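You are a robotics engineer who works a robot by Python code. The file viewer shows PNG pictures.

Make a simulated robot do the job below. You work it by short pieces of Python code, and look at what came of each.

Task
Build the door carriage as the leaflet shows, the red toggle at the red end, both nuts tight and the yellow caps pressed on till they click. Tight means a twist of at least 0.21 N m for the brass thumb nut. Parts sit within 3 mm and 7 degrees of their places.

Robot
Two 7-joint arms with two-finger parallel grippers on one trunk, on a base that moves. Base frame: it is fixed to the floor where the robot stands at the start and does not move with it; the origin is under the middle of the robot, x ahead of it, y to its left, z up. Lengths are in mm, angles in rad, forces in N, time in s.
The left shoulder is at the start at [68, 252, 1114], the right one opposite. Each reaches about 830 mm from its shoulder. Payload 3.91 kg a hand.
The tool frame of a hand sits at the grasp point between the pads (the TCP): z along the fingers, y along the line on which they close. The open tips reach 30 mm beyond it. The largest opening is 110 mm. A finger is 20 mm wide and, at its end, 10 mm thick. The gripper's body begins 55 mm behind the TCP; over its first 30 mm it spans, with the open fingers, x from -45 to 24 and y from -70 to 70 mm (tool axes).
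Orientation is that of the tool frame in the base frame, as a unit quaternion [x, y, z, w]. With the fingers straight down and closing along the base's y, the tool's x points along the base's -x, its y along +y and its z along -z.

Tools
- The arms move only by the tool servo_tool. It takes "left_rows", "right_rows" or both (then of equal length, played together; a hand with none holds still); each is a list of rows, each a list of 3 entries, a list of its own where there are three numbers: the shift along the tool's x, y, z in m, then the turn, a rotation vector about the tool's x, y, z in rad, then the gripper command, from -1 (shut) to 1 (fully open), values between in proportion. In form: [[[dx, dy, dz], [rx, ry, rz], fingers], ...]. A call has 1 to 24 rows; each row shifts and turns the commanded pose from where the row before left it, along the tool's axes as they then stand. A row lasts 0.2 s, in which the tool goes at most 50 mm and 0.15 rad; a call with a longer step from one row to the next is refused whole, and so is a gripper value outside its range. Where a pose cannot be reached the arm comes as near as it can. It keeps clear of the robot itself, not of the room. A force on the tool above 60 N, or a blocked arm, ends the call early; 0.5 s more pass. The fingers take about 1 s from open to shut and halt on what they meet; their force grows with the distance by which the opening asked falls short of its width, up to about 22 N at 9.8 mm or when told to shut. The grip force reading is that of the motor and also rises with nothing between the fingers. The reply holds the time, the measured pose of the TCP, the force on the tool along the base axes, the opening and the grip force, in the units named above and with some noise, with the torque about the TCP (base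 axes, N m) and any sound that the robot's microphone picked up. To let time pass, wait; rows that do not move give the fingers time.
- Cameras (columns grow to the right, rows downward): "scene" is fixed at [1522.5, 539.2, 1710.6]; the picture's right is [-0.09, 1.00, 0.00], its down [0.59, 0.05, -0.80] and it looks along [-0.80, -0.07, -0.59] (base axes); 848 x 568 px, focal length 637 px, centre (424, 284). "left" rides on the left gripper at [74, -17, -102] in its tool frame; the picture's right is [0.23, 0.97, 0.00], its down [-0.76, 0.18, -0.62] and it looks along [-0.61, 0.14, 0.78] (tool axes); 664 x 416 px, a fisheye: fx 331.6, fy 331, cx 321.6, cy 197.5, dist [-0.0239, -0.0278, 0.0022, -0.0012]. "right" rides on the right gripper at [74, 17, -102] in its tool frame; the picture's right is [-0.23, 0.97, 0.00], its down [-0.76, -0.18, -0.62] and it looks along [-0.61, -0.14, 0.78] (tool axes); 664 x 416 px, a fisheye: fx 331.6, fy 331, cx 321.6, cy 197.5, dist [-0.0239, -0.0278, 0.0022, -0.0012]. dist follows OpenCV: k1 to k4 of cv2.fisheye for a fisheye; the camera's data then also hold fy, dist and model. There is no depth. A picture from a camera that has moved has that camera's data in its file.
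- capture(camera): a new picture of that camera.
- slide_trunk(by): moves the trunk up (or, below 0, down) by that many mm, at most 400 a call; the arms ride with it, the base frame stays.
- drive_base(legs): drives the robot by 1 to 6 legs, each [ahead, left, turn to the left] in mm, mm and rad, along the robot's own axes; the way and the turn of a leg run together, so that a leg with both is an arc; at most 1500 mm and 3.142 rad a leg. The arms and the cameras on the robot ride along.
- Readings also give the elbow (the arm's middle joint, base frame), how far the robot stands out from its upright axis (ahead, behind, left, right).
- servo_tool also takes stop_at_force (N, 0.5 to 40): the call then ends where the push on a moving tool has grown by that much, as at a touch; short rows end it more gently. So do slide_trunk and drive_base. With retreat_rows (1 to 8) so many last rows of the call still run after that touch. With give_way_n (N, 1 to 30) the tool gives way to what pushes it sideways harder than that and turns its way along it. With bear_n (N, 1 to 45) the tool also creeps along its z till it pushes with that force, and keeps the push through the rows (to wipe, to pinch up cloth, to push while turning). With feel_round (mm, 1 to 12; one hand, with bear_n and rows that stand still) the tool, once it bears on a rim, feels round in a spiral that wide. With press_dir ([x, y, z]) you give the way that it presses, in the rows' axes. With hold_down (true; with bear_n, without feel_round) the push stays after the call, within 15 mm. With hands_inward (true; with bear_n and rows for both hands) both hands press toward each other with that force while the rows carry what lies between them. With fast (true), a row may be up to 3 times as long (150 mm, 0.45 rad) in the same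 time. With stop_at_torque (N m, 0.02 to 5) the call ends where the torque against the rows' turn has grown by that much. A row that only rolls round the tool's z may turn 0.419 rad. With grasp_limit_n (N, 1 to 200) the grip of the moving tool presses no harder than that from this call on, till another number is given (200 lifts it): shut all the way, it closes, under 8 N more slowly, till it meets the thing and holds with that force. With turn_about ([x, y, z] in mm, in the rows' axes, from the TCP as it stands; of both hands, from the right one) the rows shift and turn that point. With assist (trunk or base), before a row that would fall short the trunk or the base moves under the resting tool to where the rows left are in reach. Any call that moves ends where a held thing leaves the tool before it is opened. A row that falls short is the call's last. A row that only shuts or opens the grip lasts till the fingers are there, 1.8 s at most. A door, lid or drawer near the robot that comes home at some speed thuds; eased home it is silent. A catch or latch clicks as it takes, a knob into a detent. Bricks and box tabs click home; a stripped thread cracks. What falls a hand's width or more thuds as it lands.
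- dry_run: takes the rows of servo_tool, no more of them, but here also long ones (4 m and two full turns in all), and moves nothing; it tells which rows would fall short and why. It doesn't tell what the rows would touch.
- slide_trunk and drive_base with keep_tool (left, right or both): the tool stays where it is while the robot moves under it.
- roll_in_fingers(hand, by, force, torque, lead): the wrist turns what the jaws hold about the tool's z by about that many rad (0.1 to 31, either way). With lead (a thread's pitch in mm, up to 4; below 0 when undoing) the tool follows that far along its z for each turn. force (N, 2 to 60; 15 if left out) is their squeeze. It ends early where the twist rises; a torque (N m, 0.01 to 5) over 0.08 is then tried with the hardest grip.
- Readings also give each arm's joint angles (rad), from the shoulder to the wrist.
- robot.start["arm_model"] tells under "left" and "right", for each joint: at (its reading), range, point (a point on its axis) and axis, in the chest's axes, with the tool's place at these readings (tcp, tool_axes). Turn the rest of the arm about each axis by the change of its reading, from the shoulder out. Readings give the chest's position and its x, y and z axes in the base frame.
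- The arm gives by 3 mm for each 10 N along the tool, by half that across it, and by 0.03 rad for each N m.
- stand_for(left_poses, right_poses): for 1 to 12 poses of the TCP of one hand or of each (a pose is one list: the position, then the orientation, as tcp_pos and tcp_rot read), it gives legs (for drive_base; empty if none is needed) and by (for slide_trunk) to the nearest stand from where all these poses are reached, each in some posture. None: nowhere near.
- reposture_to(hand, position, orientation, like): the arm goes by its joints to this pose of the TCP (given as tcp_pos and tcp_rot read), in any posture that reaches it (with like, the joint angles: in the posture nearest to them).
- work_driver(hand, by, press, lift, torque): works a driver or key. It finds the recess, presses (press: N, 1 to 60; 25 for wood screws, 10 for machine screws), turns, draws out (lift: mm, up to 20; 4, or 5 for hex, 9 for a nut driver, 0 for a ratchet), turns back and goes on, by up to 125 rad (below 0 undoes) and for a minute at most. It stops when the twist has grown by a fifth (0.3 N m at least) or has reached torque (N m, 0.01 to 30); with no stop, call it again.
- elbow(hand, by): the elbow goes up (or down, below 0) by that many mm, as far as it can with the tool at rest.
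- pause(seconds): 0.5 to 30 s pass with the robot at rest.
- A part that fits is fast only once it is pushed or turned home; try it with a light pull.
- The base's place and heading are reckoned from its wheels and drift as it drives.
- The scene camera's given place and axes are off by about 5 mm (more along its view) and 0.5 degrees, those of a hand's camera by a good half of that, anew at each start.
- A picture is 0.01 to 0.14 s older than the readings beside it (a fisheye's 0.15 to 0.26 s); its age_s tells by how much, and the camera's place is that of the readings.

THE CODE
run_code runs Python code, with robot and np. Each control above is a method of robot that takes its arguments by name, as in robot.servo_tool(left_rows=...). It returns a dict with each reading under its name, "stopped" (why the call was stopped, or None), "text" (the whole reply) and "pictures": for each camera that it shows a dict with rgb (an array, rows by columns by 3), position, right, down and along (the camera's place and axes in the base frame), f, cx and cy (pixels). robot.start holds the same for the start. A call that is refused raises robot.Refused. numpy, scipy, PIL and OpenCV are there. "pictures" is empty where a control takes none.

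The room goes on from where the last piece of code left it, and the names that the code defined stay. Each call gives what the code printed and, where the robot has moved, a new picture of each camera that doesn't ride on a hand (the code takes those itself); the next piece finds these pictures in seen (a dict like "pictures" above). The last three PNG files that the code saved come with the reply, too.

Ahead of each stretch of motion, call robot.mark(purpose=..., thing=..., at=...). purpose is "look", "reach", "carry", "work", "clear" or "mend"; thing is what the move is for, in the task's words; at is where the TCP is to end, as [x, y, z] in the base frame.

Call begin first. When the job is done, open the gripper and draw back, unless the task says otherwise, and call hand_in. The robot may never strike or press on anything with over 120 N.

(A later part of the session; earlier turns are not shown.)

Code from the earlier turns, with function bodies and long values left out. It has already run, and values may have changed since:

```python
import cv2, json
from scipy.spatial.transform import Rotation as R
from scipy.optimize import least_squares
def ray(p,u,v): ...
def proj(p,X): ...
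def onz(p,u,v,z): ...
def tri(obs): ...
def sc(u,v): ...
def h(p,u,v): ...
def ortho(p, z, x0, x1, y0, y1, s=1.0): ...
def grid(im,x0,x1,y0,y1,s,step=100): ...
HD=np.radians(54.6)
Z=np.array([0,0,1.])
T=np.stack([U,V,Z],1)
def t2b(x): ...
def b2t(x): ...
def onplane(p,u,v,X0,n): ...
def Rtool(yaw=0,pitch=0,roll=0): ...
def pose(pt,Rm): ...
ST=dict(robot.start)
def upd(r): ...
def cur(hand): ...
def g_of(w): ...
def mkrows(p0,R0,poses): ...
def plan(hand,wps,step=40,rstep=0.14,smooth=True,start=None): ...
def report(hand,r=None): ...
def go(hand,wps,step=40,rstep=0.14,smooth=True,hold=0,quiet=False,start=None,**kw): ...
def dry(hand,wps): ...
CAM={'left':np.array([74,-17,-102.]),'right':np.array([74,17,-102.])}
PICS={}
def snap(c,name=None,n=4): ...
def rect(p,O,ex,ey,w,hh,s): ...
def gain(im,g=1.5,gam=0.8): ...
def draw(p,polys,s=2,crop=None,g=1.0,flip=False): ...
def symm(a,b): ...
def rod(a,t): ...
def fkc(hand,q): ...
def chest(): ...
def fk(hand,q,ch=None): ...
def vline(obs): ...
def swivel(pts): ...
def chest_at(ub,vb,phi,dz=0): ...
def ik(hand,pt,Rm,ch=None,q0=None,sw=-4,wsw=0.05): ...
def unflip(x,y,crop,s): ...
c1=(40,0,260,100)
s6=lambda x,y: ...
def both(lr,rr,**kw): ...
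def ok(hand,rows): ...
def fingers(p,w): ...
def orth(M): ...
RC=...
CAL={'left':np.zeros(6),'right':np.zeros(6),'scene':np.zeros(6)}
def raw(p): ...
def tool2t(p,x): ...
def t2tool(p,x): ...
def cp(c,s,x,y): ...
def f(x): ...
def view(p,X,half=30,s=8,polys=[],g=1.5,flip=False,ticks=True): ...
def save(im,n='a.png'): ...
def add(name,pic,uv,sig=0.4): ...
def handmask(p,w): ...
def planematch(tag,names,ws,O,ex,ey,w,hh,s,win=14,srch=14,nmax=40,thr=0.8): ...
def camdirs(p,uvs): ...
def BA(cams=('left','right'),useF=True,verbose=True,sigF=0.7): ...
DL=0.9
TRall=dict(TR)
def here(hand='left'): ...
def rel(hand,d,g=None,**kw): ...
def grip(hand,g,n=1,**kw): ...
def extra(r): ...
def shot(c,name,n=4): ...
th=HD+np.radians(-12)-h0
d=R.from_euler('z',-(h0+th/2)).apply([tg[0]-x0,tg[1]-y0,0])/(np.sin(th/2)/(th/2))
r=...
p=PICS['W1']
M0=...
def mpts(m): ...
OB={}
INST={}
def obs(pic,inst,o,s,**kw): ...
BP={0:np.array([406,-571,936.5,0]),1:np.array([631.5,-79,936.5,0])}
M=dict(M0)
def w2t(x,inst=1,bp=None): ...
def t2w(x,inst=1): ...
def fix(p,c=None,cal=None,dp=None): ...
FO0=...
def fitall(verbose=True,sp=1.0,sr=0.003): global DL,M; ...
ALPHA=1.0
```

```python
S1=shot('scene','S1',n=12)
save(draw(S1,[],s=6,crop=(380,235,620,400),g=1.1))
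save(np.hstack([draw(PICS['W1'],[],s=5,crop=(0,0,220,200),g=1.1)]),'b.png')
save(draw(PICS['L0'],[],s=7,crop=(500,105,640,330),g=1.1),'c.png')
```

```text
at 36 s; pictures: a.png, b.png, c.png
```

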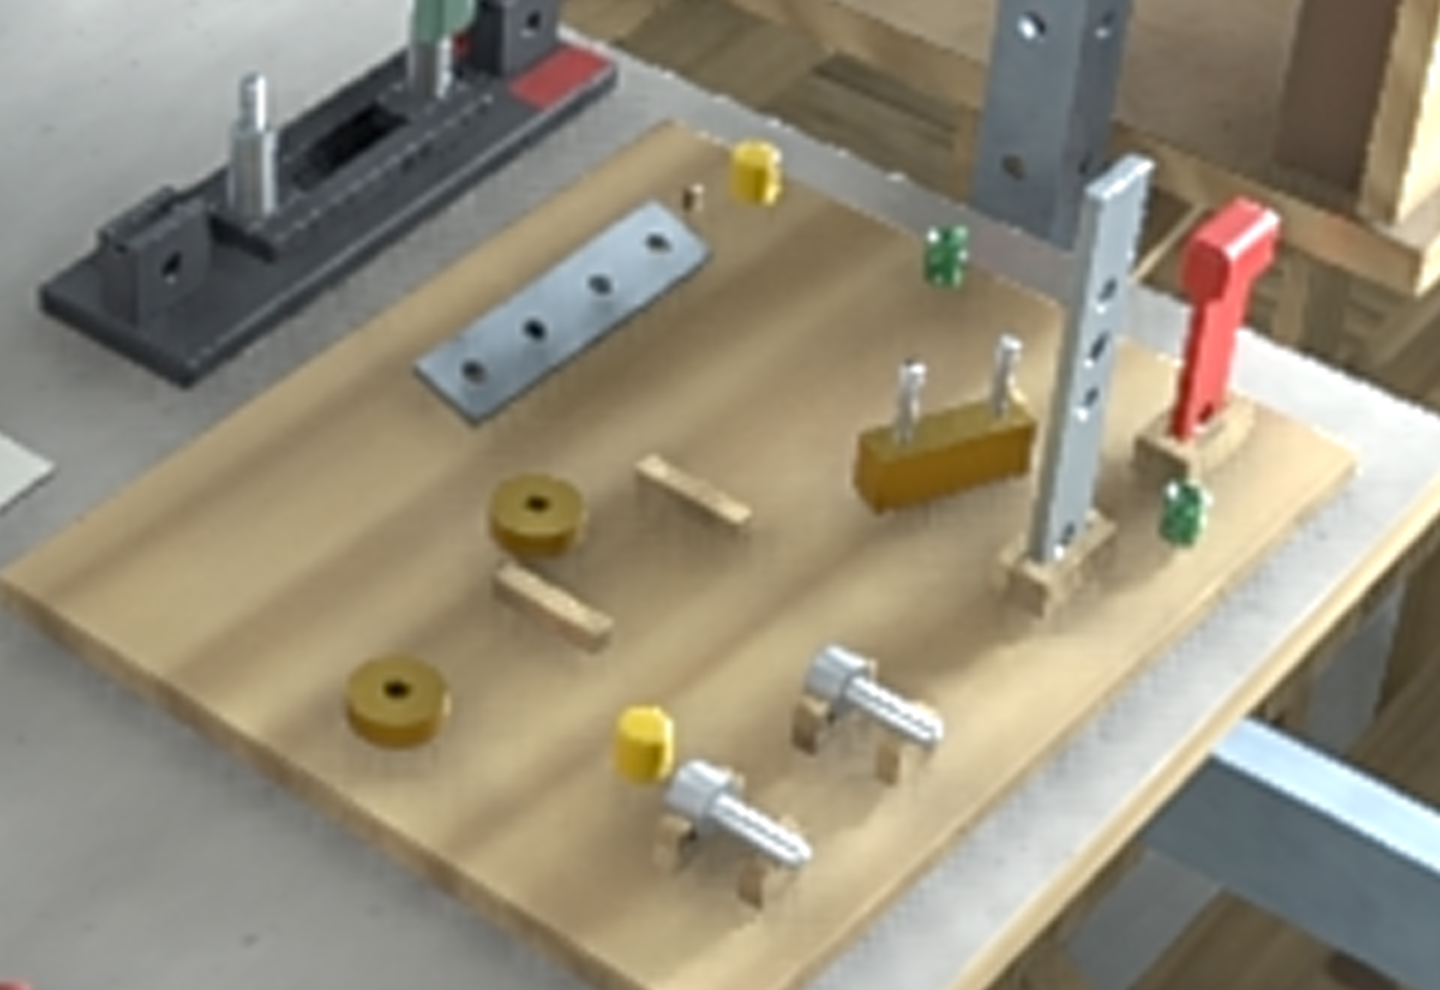

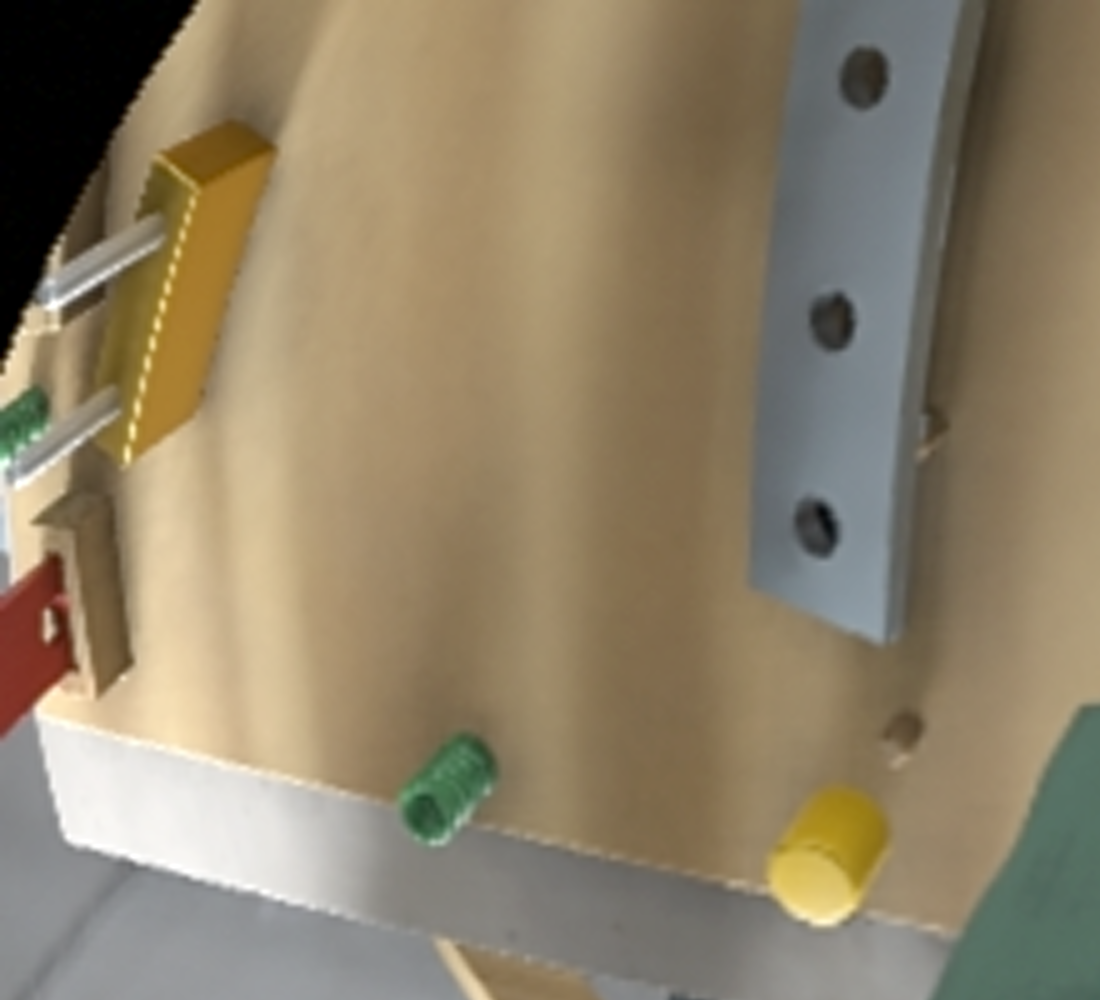

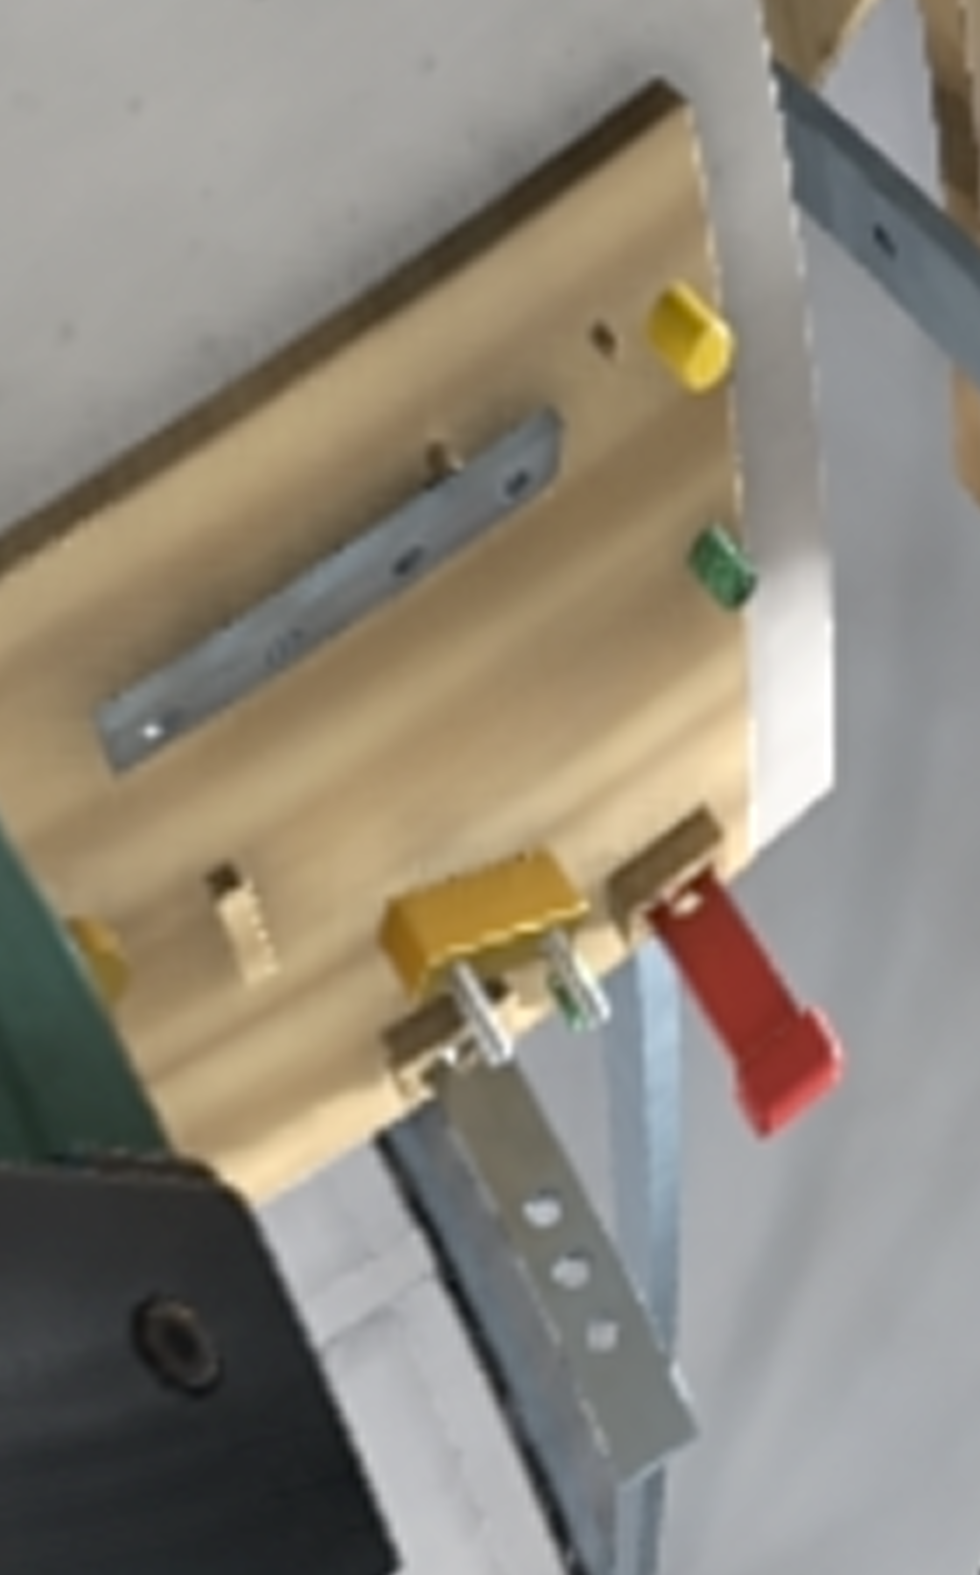

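```python
FP={}
def fp(pic,o,s,**kw):
    for k,uv in kw.items(): FP.setdefault(k,{})[pic]=cp(o,s,*uv)
PICS['L0b']=dict(PICS['L0'])
fp('S1',(380,235),6,stG=(253,80),coG=(253,130),plfG=(40,290),plrG=(186,368),holerG=(171,266),holerR=(534,20),rMO=(541,109),rEO=(609,63),rMI=(507,89),bc=(673,121),cap1=(756,155),g1=(947,237),h1=(657,241),h2=(599,284),h3=(535,329),h4=(474,372),bp1=(1010,342),bp2=(912,366),bartop=(1120,175),barh1=(1108,290),barh2=(1098,347),barh3=(1088,401),togtop=(1235,224),togh=(1206,412),blkA=(860,432),blkB=(879,457),peg=(694,190))
fp('W1',(0,0),5,cap1=(813,884),g1=(426,818),h1=(817,528),h2=(833,322),h3=(864,77),bp2=(41,300),bp1=(12,475),togh=(55,622),blkA=(198,189),blkB=(160,156),peg=(895,755))
fp('L0b',(500,105),7,bc=(688,108),cap1=(712,364),g1=(742,590),h1=(518,484),h2=(408,560),h3=(284,648),h4=(158,727),bp1=(599,1019),bp2=(500,1056),bartop=(655,1463),barh1=(602,1336),barh2=(571,1273),barh3=(542,1211),togtop=(803,1098),togh=(686,903),blkA=(424,968),blkB=(412,995),peg=(606,352))
PRI={'S1':(5,.009),'L0b':(3,.005)}
def fitboard(verbose=True):
    global XP
    pn=sorted({n for v in FP.values() for n in v}); P_=mpts(M)
    def setp(x):
        for j,n in enumerate(pn):
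            if PICS[n]['cam']=='scene': CAL['scene']=x[6*j:6*j+6]; fix(PICS[n])
            else: fix(PICS[n],dp=x[6*j:6*j+6])
    def f(x,full=False):
        setp(x); res={}; XP={}
        for k,v in FP.items():
            if k in P_: X=t2b(w2t(P_[k]))
            elif len(v)<2: continue
            else:
                rs=[ray(PICS[n],*uv) for n,uv in v.items()]; w=np.ones(len(rs))
                for it in range(2):
                    Ms=[(np.eye(3)-np.outer(d,d))*w_ for (o,d),w_ in zip(rs,w)]; X=np.linalg.solve(sum(Ms),sum(m@o for m,(o,d) in zip(Ms,rs)))
                    w=[(PICS[n]['f']/np.linalg.norm(X-o))**2 for n,(o,d) in zip(v,rs)]
            XP[k]=b2t(X)
            for n,uv in v.items(): res[k,n]=proj(PICS[n],X)-uv
        for n in pn:
            if INST.get(n)==1:
                for k,uv in OB[n].items(): res[k,n]=proj(PICS[n],t2b(w2t(P_[k])))-uv
        if full: return XP,res
        return np.concatenate([np.ravel(list(res.values()))/0.5]+[x[6*j:6*j+6]/np.repeat(PRI.get(n,(0.8,.003)),3) for j,n in enumerate(pn)])
    x0=np.concatenate([CAL['scene'] if PICS[n]['cam']=='scene' else PICS[n].get('dp',np.zeros(6)) for n in pn])
    r=least_squares(f,x0,x_scale='jac',loss='soft_l1',f_scale=2); XP,res=f(r.x,True)
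    if verbose:
        for j,n in enumerate(pn): print(n,(r.x[6*j:6*j+6]*[1,1,1,1e3,1e3,1e3]).round(1))
        print({k:v.round(1) for k,v in res.items() if np.abs(v).max()>1.2})
        for k,v in XP.items():
            if k not in P_: print(k,v.round(1),end='; ')
fitboard()
S1=PICS['S1']
print()
for n,uv,z in [('g2',(1188,492),958),('nut1',(537,503),949),('nut2',(397,689),949),('cap2',(645,724),954),('blkbot',(879,514),938)]: print(n,b2t(onz(S1,*cp((380,235),6,*uv),z)).round(1))
```

```text
L0b [ 1.6 -2.  -1.4 -4.5  3.9 -6.8]
S1 [  6.1  -3.8  -0.3 -10.8   4.    5.5]
W1 [-0.1  0.  -0.  -0.6 -1.6  0.4]
{('peg', 'L0b'): array([ 1.5, -0.3]), ('railrG', 'W1'): array([ 1.5, -0.6]), ('coG', 'W1'): array([-1.2, -1. ])}
bc [705.1  21.1 934.4]; cap1 [752.4   1.7 951.9]; g1 [830.2   1.9 953.2]; h1 [752.1 -56.  945.9]; h2 [750.7 -86.9 945.6]; h3 [ 749.1 -121.3  946.3]; h4 [ 748.2 -153.5  946.4]; bp1 [897.1 -77.1 988.2]; bp2 [ 881.1 -107.   989.1]; bartop [ 938.3 -107.8 1086.5]; barh1 [ 940.  -107.1 1046.3]; barh2 [ 940.  -107.4 1025.6]; barh3 [ 939.6 -107.3 1005.2]; togtop [ 940.5  -26.2 1025.4]; togh [941.9 -26.2 951.7]; blkA [ 868.2 -113.2  959.9]; blkB [ 879.8 -119.8  959.8]; peg [740.9 -19.1 942.5]; 
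g2 [960.2 -71.1 958. ]
nut1 [ 804.8 -194.1  949. ]
nut2 [ 823.8 -287.3  949. ]
cap2 [ 890.5 -257.5  954. ]
blkbot [ 882.1 -119.3  938. ]
at 36 s; pictures: none, as the robot has not moved
```

```python
def ontool(p,uv,axis,val):
    t,Rm=p['H']; o,d=ray(p,*uv); o=Rm.T@(o-t); d=Rm.T@d; return o+d*(val-o[axis])/d[axis]
p=PICS['W1']
for uv in [(487,230),(459,281),(430,283),(405,335),(364,428),(800,287),(833,352),(862,366),(928,527)]: print(ontool(p,h(p,*uv)[1:],0,10).round(1),end=' ')
print()
for uv in [(207,419),(640,497),(1068,549)]: print(ontool(p,h(p,*uv)[1:],2,-55).round(1),end=' ')
print()
for uv in [(131,545),(1113,660)]: print(ontool(p,h(p,*uv)[1:],0,22).round(1),end=' ')
# left hand seen from right camera (lf0) and scene
def box(x0,x1,y0,y1,z0,z1):
    return [[x0,y0,z0],[x1,y0,z0],[x1,y1,z0],[x0,y1,z0],[x0,y0,z0],[x0,y0,z1],[x1,y0,z1],[x1,y0,z0],[x1,y0,z1],[x1,y1,z1],[x1,y1,z0],[x1,y1,z1],[x0,y1,z1],[x0,y1,z0],[x0,y1,z1],[x0,y0,z1]]
HB=[(-24,24,-56,56,-70,-55),(-45,-24,-15,15,-88,-55),(-32,32,-50,50,-103,-70),(60,95,-37,3,-130,-90)]
pl=[(tool2t(PICS['L0'],box(*b_)),(255,0,0)) for b_ in HB]
save(draw(PICS['lf0'],pl,s=4,crop=(540,20,664,380),g=1.4,flip=True))
pl=[(tool2t(PICS['W1'],box(*b_)),(255,0,0)) for b_ in HB]
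pl0=[(tool2t(PICS['L0'],box(*b_)),(255,0,0)) for b_ in HB]
save(np.hstack([draw(S1,pl,s=7,crop=(395,105,495,245),g=1.2),draw(PICS['S0'],pl0,s=7,crop=(245,45,345,185),g=1.2)]),'b.png')
print()
for pit in [10,15,20,25]:
    Rg=Rtool(-28,pit); tip=np.array([889,-92,966.]); tcp=tip-30*b2t(Rg[:,2])
    print(pit,ik('left',tcp,Rg)[0].round(2),ok('left',plan('left',[(tcp+[-30,0,60],Rg),(tcp,)])))
```

```text
[ 10.  -36.6  25.3] [ 10.  -37.3   2.2] [ 10.  -42.2  -0.2] [ 10.  -41.9 -17.3] [ 10.  -41.4 -39.8] [10.  34.7 28.7] [10.  36.3  3. ] [10.  42.2  0.1] [ 10.   42.4 -42. ] 
[ 21.3 -56.3 -55. ] [ 22.2  -6.  -55. ] [ 21.5  57.8 -55. ] 
[ 22.  -56.1 -74.6] [ 22.   56.7 -75.1] 
10 [ 2.17  0.89 -1.51  1.41 -1.58  1.55 -2.89] True
15 [ 2.16  0.95 -1.51  1.5  -1.6   1.46 -2.86] True
20 [ 2.15  1.01 -1.5   1.58 -1.63  1.37 -2.83] True
25 [ 2.13  1.06 -1.49  1.65 -1.67  1.28 -2.8 ] True
at 36 s; pictures: scene, a.png, b.png
```

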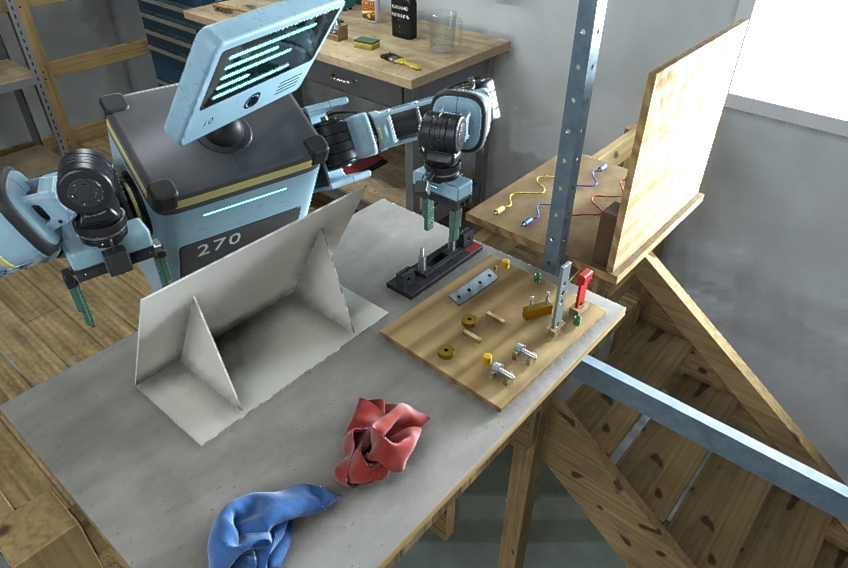

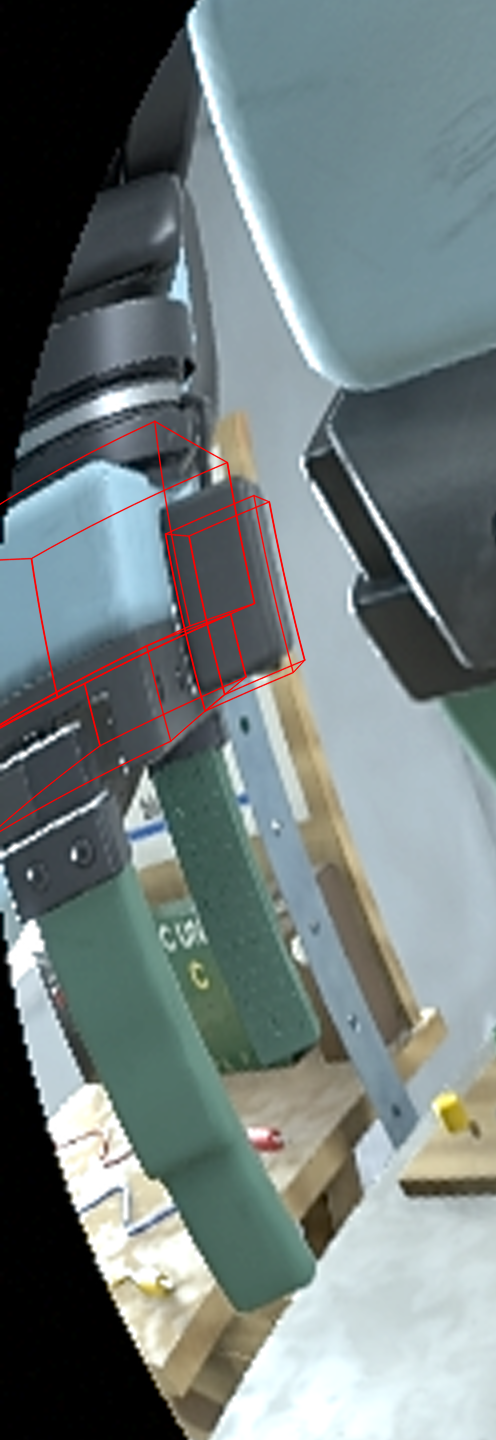

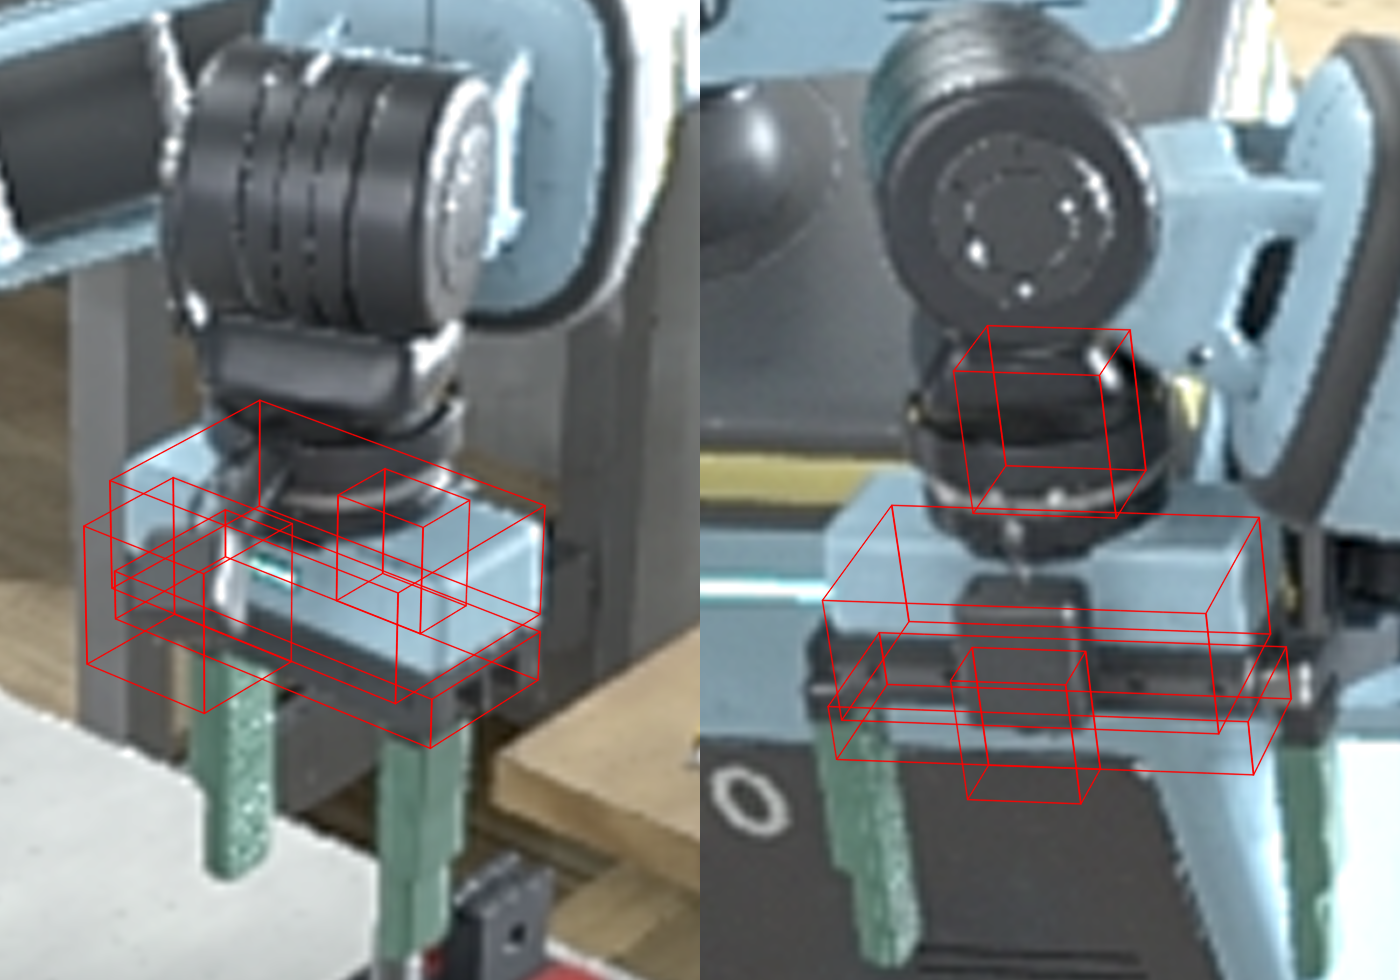

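```python
def hboxes(w,hand='left'):
    s=1 if hand=='left' else -1; cy=sorted([-37*s,3*s])
    B={'rail':(-24,24,-58,58,-75,-55),'cbox':(-45,-20,-16,16,-93,-55),'blue':(-27,27,-54,54,-110,-75),'wrist':(-36,36,-36,36,-225,-110),'cam':(60,98,*cy,-130,-90),'brk':(25,75,*cy,-140,-110)}
    for k in (-1,1):
        B['tip%d'%k]=(-10,10,*sorted([k*w/2,k*(w/2+10)]),0,30); B['fin%d'%k]=(-11,11,*sorted([k*w/2,k*(w/2+15.5)]),-55,0)
    return B
def boxpts(c,half,yaw=0,d=2.5):
    g=np.stack(np.meshgrid(*[np.linspace(-a,a,int(2*a/d)+2) for a in half],indexing='ij'),-1).reshape(-1,3)
    return g@rod(Z,np.radians(yaw)).T+np.array(c,float)
OBS={'bar':boxpts([939.3,-107.5,1011],[3.5,14,76]),'togS':boxpts([941.5,-26.2,972],[3.5,12,37]),'togH':boxpts([941,-26.2,1016],[7.5,16,10]),'sockB':boxpts([940,-107.5,940],[9,21,5]),'sockT':boxpts([941.5,-26.2,940],[9,21,5]),'post':boxpts([803,108,1200],[22,22,270],d=8)}
def clear(tcp,Rm,w,skip=(),hand='left',top=3):
    out=[]
    for n,pts in OBS.items():
        if n in skip: continue
        x=(pts-np.asarray(tcp))@(T.T@Rm)
        for bn,b_ in hboxes(w,hand).items():
            lo=np.array(b_[0::2]);hi=np.array(b_[1::2]); dd=np.maximum(lo-x,x-hi); sd=np.linalg.norm(np.maximum(dd,0),axis=1)+np.minimum(dd.max(1),0)
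            out.append((round(float(sd.min()),1),n,bn))
    return sorted(out)[:top]
def at(pt,Rm,xt): return np.asarray(pt,float)-b2t(Rm@np.asarray(xt,float))
for pit in [0,6,8,10,12]:
    Rg=Rtool(-28,pit); tcp=at([889,-92,966],Rg,[-1,0,30]); print(pit,clear(tcp,Rg,52),ik('left',at([634,-81,967],Rtool(0,pit),[-1,0,30]),Rtool(0,pit))[0].round(2))
Rg=Rtool(-28,10); tcp=at([889,-92,966],Rg,[-1,0,30]); pre=tcp+[-16,8,42]
wps=[([790,-80,1058],Rtool(-10,8)),(pre,Rg)]
print(clear(pre,Rg,54))
if ok('left',plan('left',wps+[(tcp,)])):
    go('left',wps); p=shot('left','K0'); save(draw(p,[],g=1.1)); print(ST['left_joint angles'],b2t(ST['left_elbow']))
```

```text
0 [(0.6, 'bar', 'cbox'), (16.0, 'bar', 'blue'), (19.0, 'bar', 'rail')] [ 2.25  1.28 -1.5   2.33 -1.36  1.71 -1.86]
6 [(8.5, 'bar', 'cbox'), (25.4, 'togH', 'fin1'), (27.2, 'bar', 'blue')] [ 2.26  1.31 -1.5   2.41 -1.45  1.68 -1.83]
8 [(11.3, 'bar', 'cbox'), (26.0, 'togH', 'fin1'), (28.7, 'togH', 'rail')] [ 2.27  1.32 -1.5   2.43 -1.48  1.67 -1.81]
10 [(14.2, 'bar', 'cbox'), (26.6, 'togH', 'fin1'), (29.6, 'togH', 'rail')] [ 2.27  1.33 -1.5   2.46 -1.51  1.66 -1.8 ]
12 [(17.3, 'bar', 'cbox'), (27.2, 'togH', 'fin1'), (30.8, 'togH', 'rail')] [ 2.27  1.34 -1.49  2.49 -1.54  1.65 -1.78]
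[(34.1, 'bar', 'cbox'), (37.7, 'togH', 'tip1'), (39.3, 'togH', 'fin1')]
left tcp [ 866.8  -81.3 1039.1] z [ 0.152 -0.078 -0.985] y [0.471 0.882 0.003] F [-0.1  0.1 -0.2] M [ 0.02 -0.04 -0.01] w 53.9 gf 0.0 stop None t 39.1
K0 camH-read [-0.78  1.12 -1.64] fk-read [-1.01  0.26 -1.09]
[2.328, 0.927, -1.62, 1.463, -1.484, 1.578, -2.878] [ 598.909  120.517 1168.1  ]
at 40 s; pictures: scene, a.png
```

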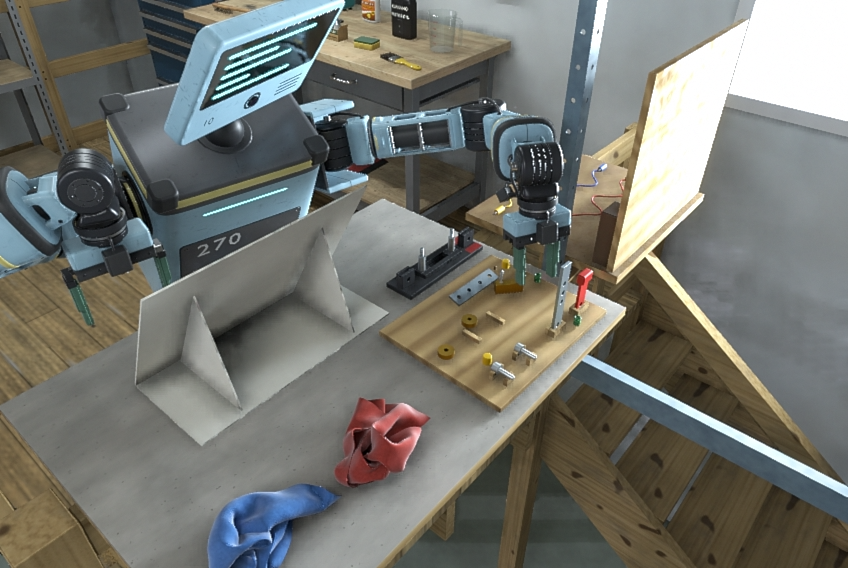

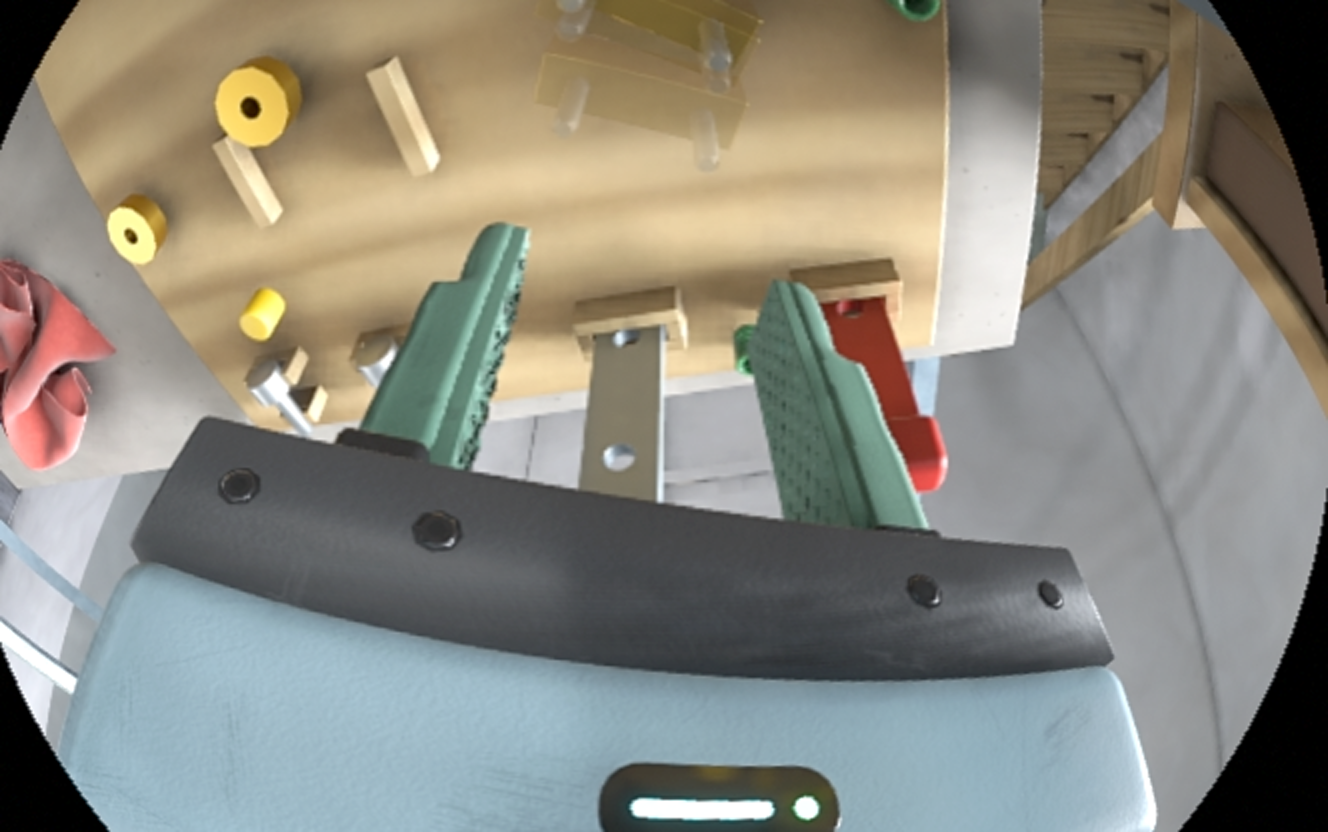

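```python
p=shot('left','K1'); save(draw(p,[],g=1.1))
S2=shot('scene','S2',n=8)
save(draw(S2,[],s=6,crop=(380,235,620,400),g=1.1),'b.png')
```

```text
K1 camH-read [-0.91  1.23 -1.56] fk-read [-1.01  0.26 -1.09]
at 40 s; pictures: a.png, b.png
```

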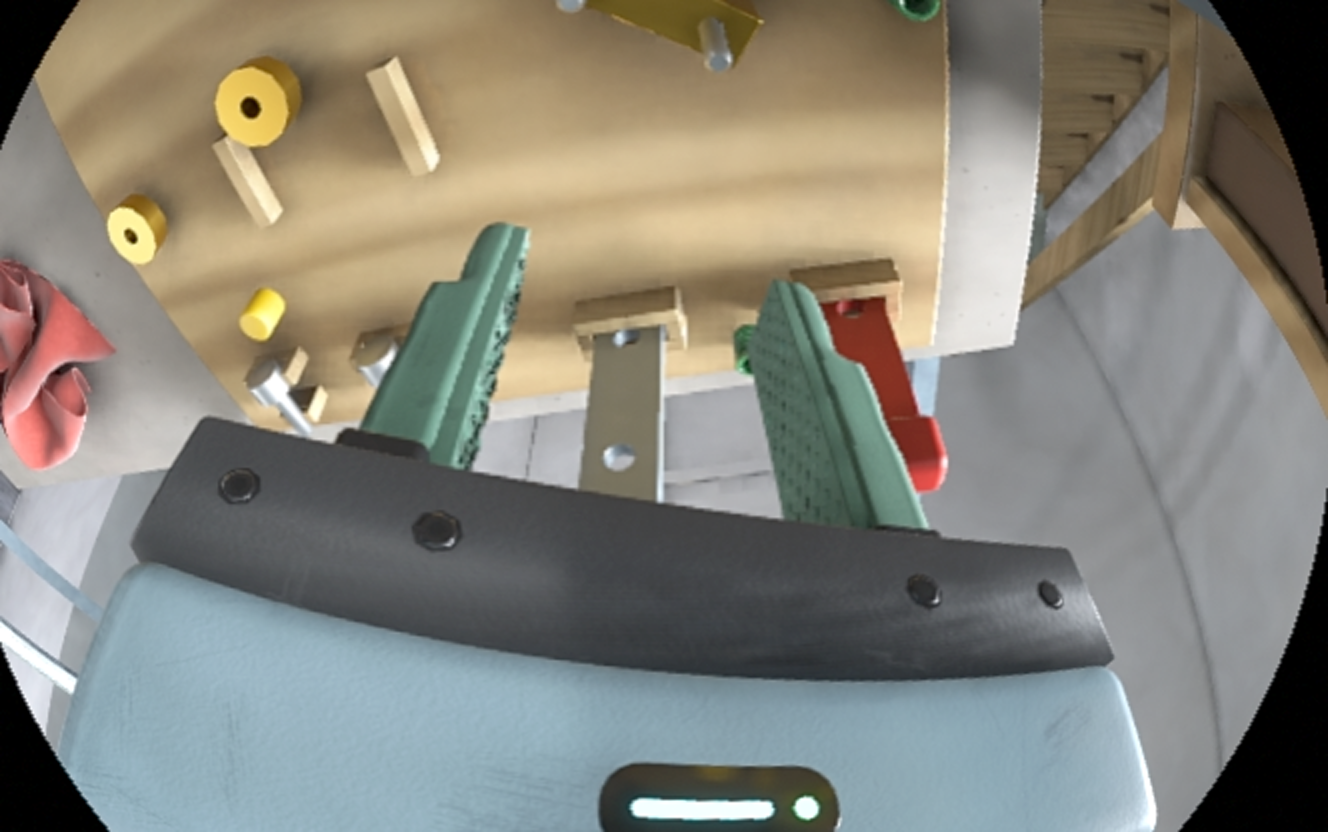

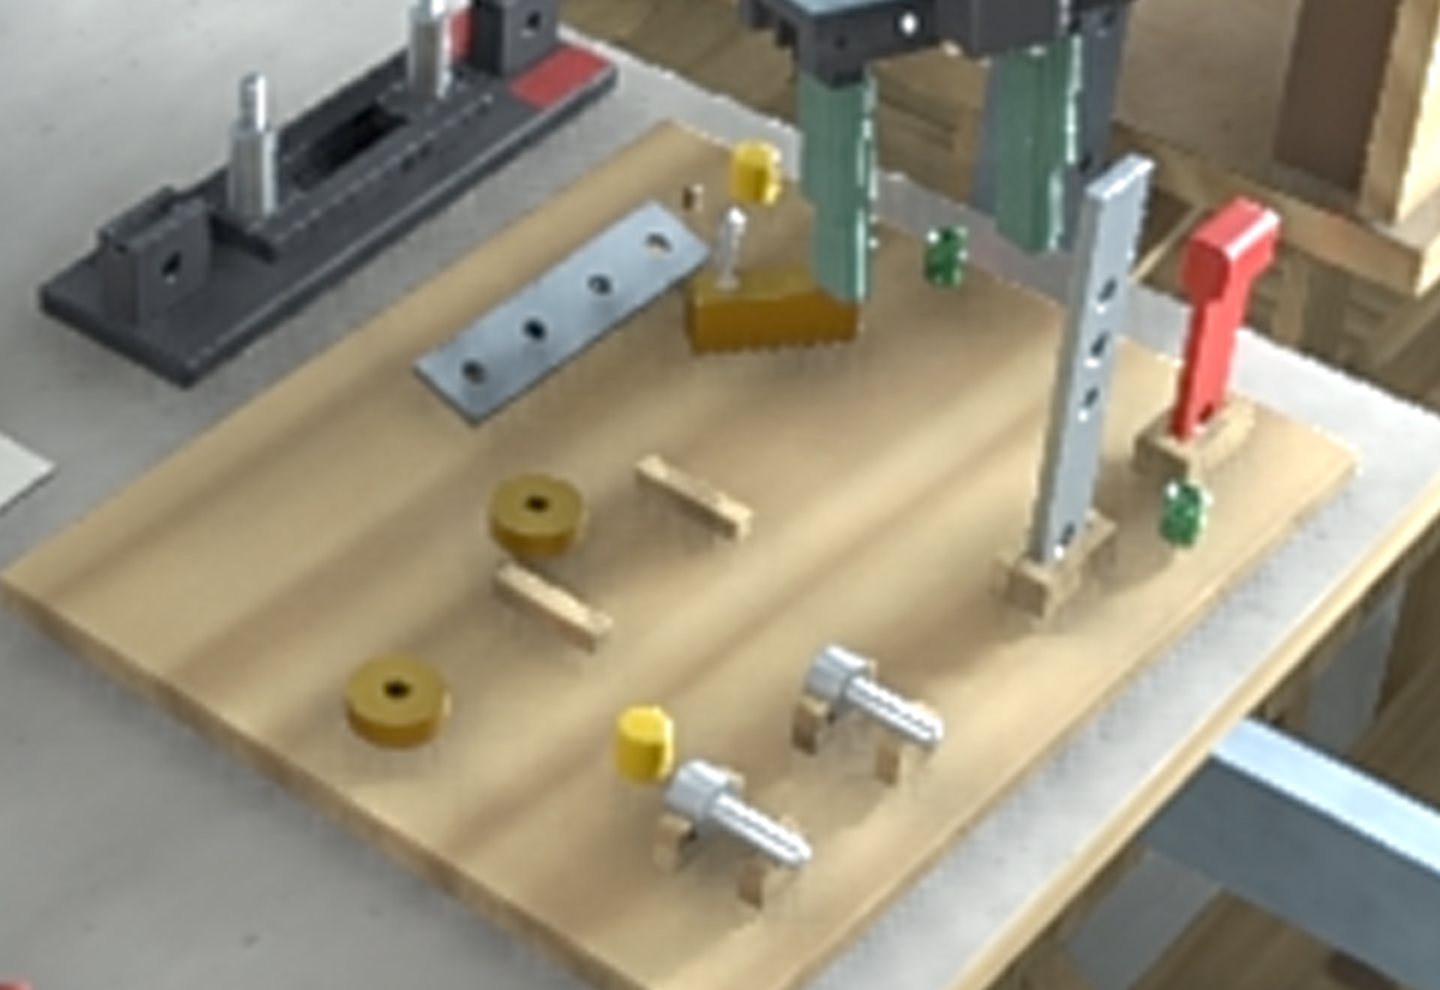

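```python
p=PICS['K1']
a=b2t(onz(*h(p,718,61),988.5)); b_=b2t(onz(*h(p,570,0),988.5)); print(a,b_,np.linalg.norm(a-b_),b2t(onz(S2,*cp((380,235),6,736,213),988.5)))
c=(a+b_)/2; yaw=np.degrees(np.arctan2(-(a-b_)[0],(a-b_)[1])); print(c,yaw)
Rg=Rtool(90+yaw,0); pre=np.array([c[0],c[1],1028])
robot.mark(purpose='reach',thing='brass block',at=list(t2b([c[0],c[1],980])))
wps=[(pre,Rg,g_of(34))]
if ok('left',plan('left',wps)):
    go('left',wps); p=shot('left','K2'); save(draw(p,[],g=1.1)); print(ST['left_joint angles'],b2t(ST['left_elbow']))
    save(view(p,[c[0],c[1],970],(70,80),6,g=1.1),'b.png')
save(draw(PICS['K1'],[],s=6,crop=(275,115,485,260),g=1.1),'c.png')
```

```text
[828.898 -56.216 988.5  ] [807.065 -82.574 988.5  ] 34.2258251498162 [793.952 -75.6   988.5  ]
[817.981 -69.395 988.5  ] -39.63480705471524
left tcp [ 818.1  -69.4 1027.5] z [-0.002 -0.004 -1.   ] y [-0.77   0.638 -0.001] F [ 0.2  0.3 -0.4] M [-0.01  0.03  0.  ] w 34.0 gf 0.1 stop None t 42.1
K2 camH-read [-0.98 -0.36 -0.83] fk-read [-0.23  0.99  1.57]
[2.402, 0.967, -1.721, 1.564, -1.384, 1.688, -1.454] [ 584.554  131.048 1175.4  ]
crop origin (252, 40) s 6
at 42 s; pictures: scene, a.png, b.png, c.png
```

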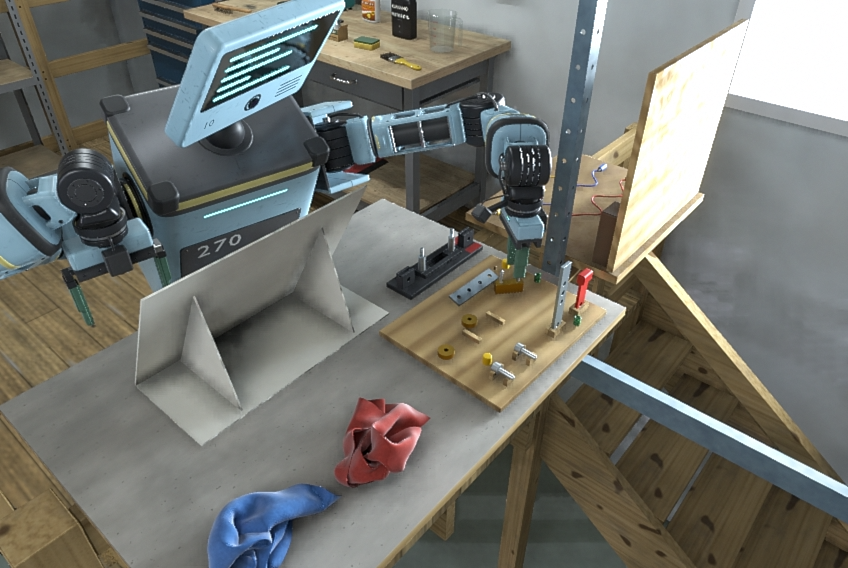

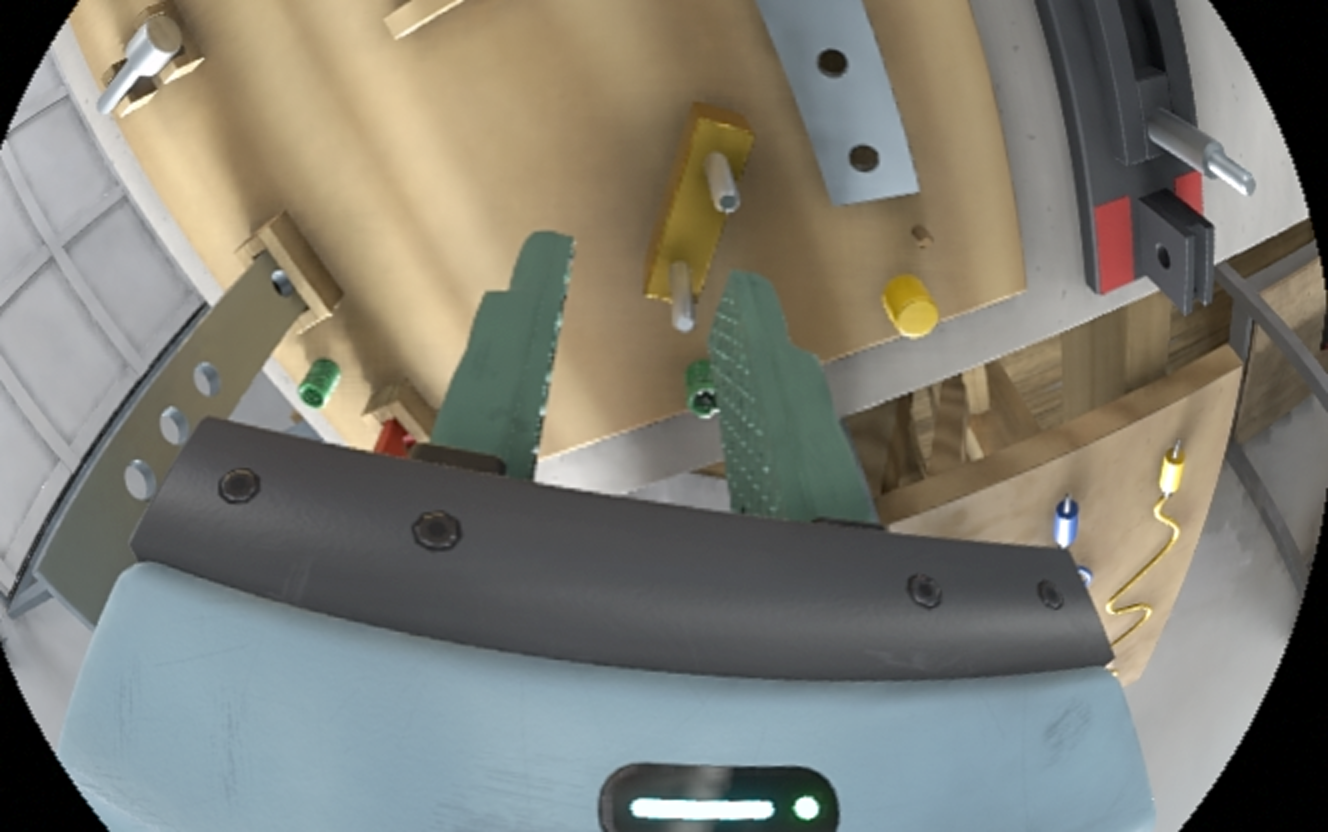

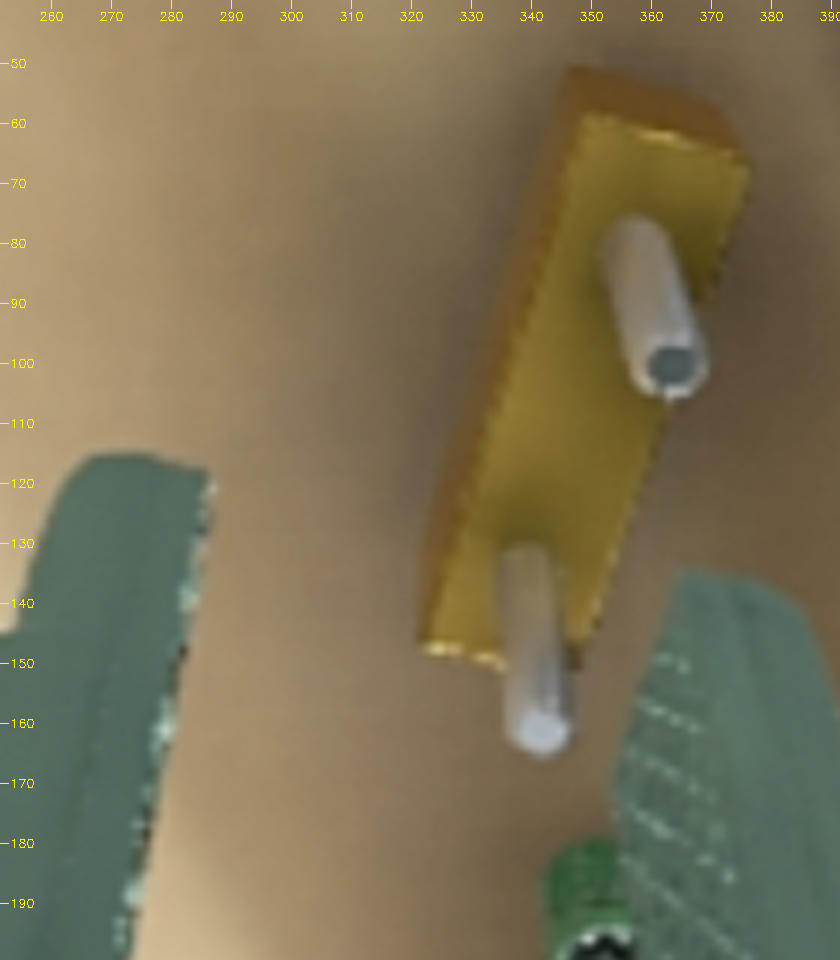

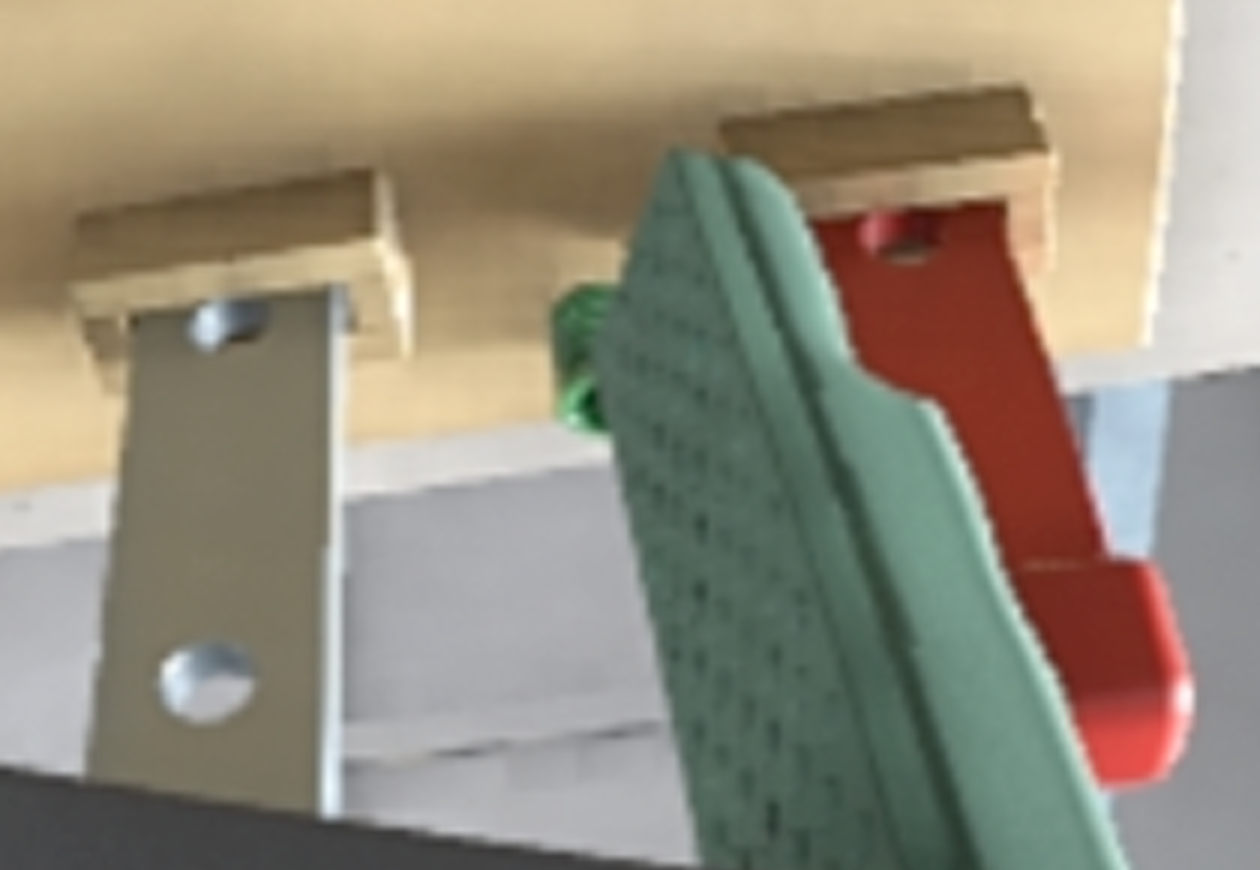

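```python
p=PICS['K2']; o=(252,40)
a=b2t(onz(p,*cp(o,6,542,732),988.5)); b_=b2t(onz(p,*cp(o,6,671,366),988.5)); print(a,b_,np.linalg.norm(a-b_))
cs=np.array([b2t(onz(p,*cp(o,6,*uv),959.5)) for uv in [(583,113),(754,156),(578,672),(420,649)]]); print(cs,cs.mean(0),[np.linalg.norm(cs[i]-cs[i-1]).round(1) for i in range(4)])
print(b2t(onz(p,*cp(o,6,568,64),935)))
P_=mpts(M)
save(draw(p,[([w2t(v)],(255,255,0)) for v in P_.values()],s=6,crop=(510,0,650,170),g=1.5))
save(draw(p,[],s=5,crop=(10,0,230,260),g=1.1),'b.png')
save(draw(p,[],s=5,crop=(330,0,530,220),g=1.1),'c.png')
```

```text
[815.575 -51.652 988.5  ] [792.759 -77.483 988.5  ] 34.4645821280758
[[791.385 -91.176 959.5  ]
 [779.306 -81.256 959.5  ]
 [815.569 -39.288 959.5  ]
 [828.457 -48.645 959.5  ]] [803.679 -65.091 959.5  ] [np.float64(56.4), np.float64(15.6), np.float64(55.5), np.float64(15.9)]
[791.383 -90.114 935.   ]
at 42 s; pictures: a.png, b.png, c.png
```

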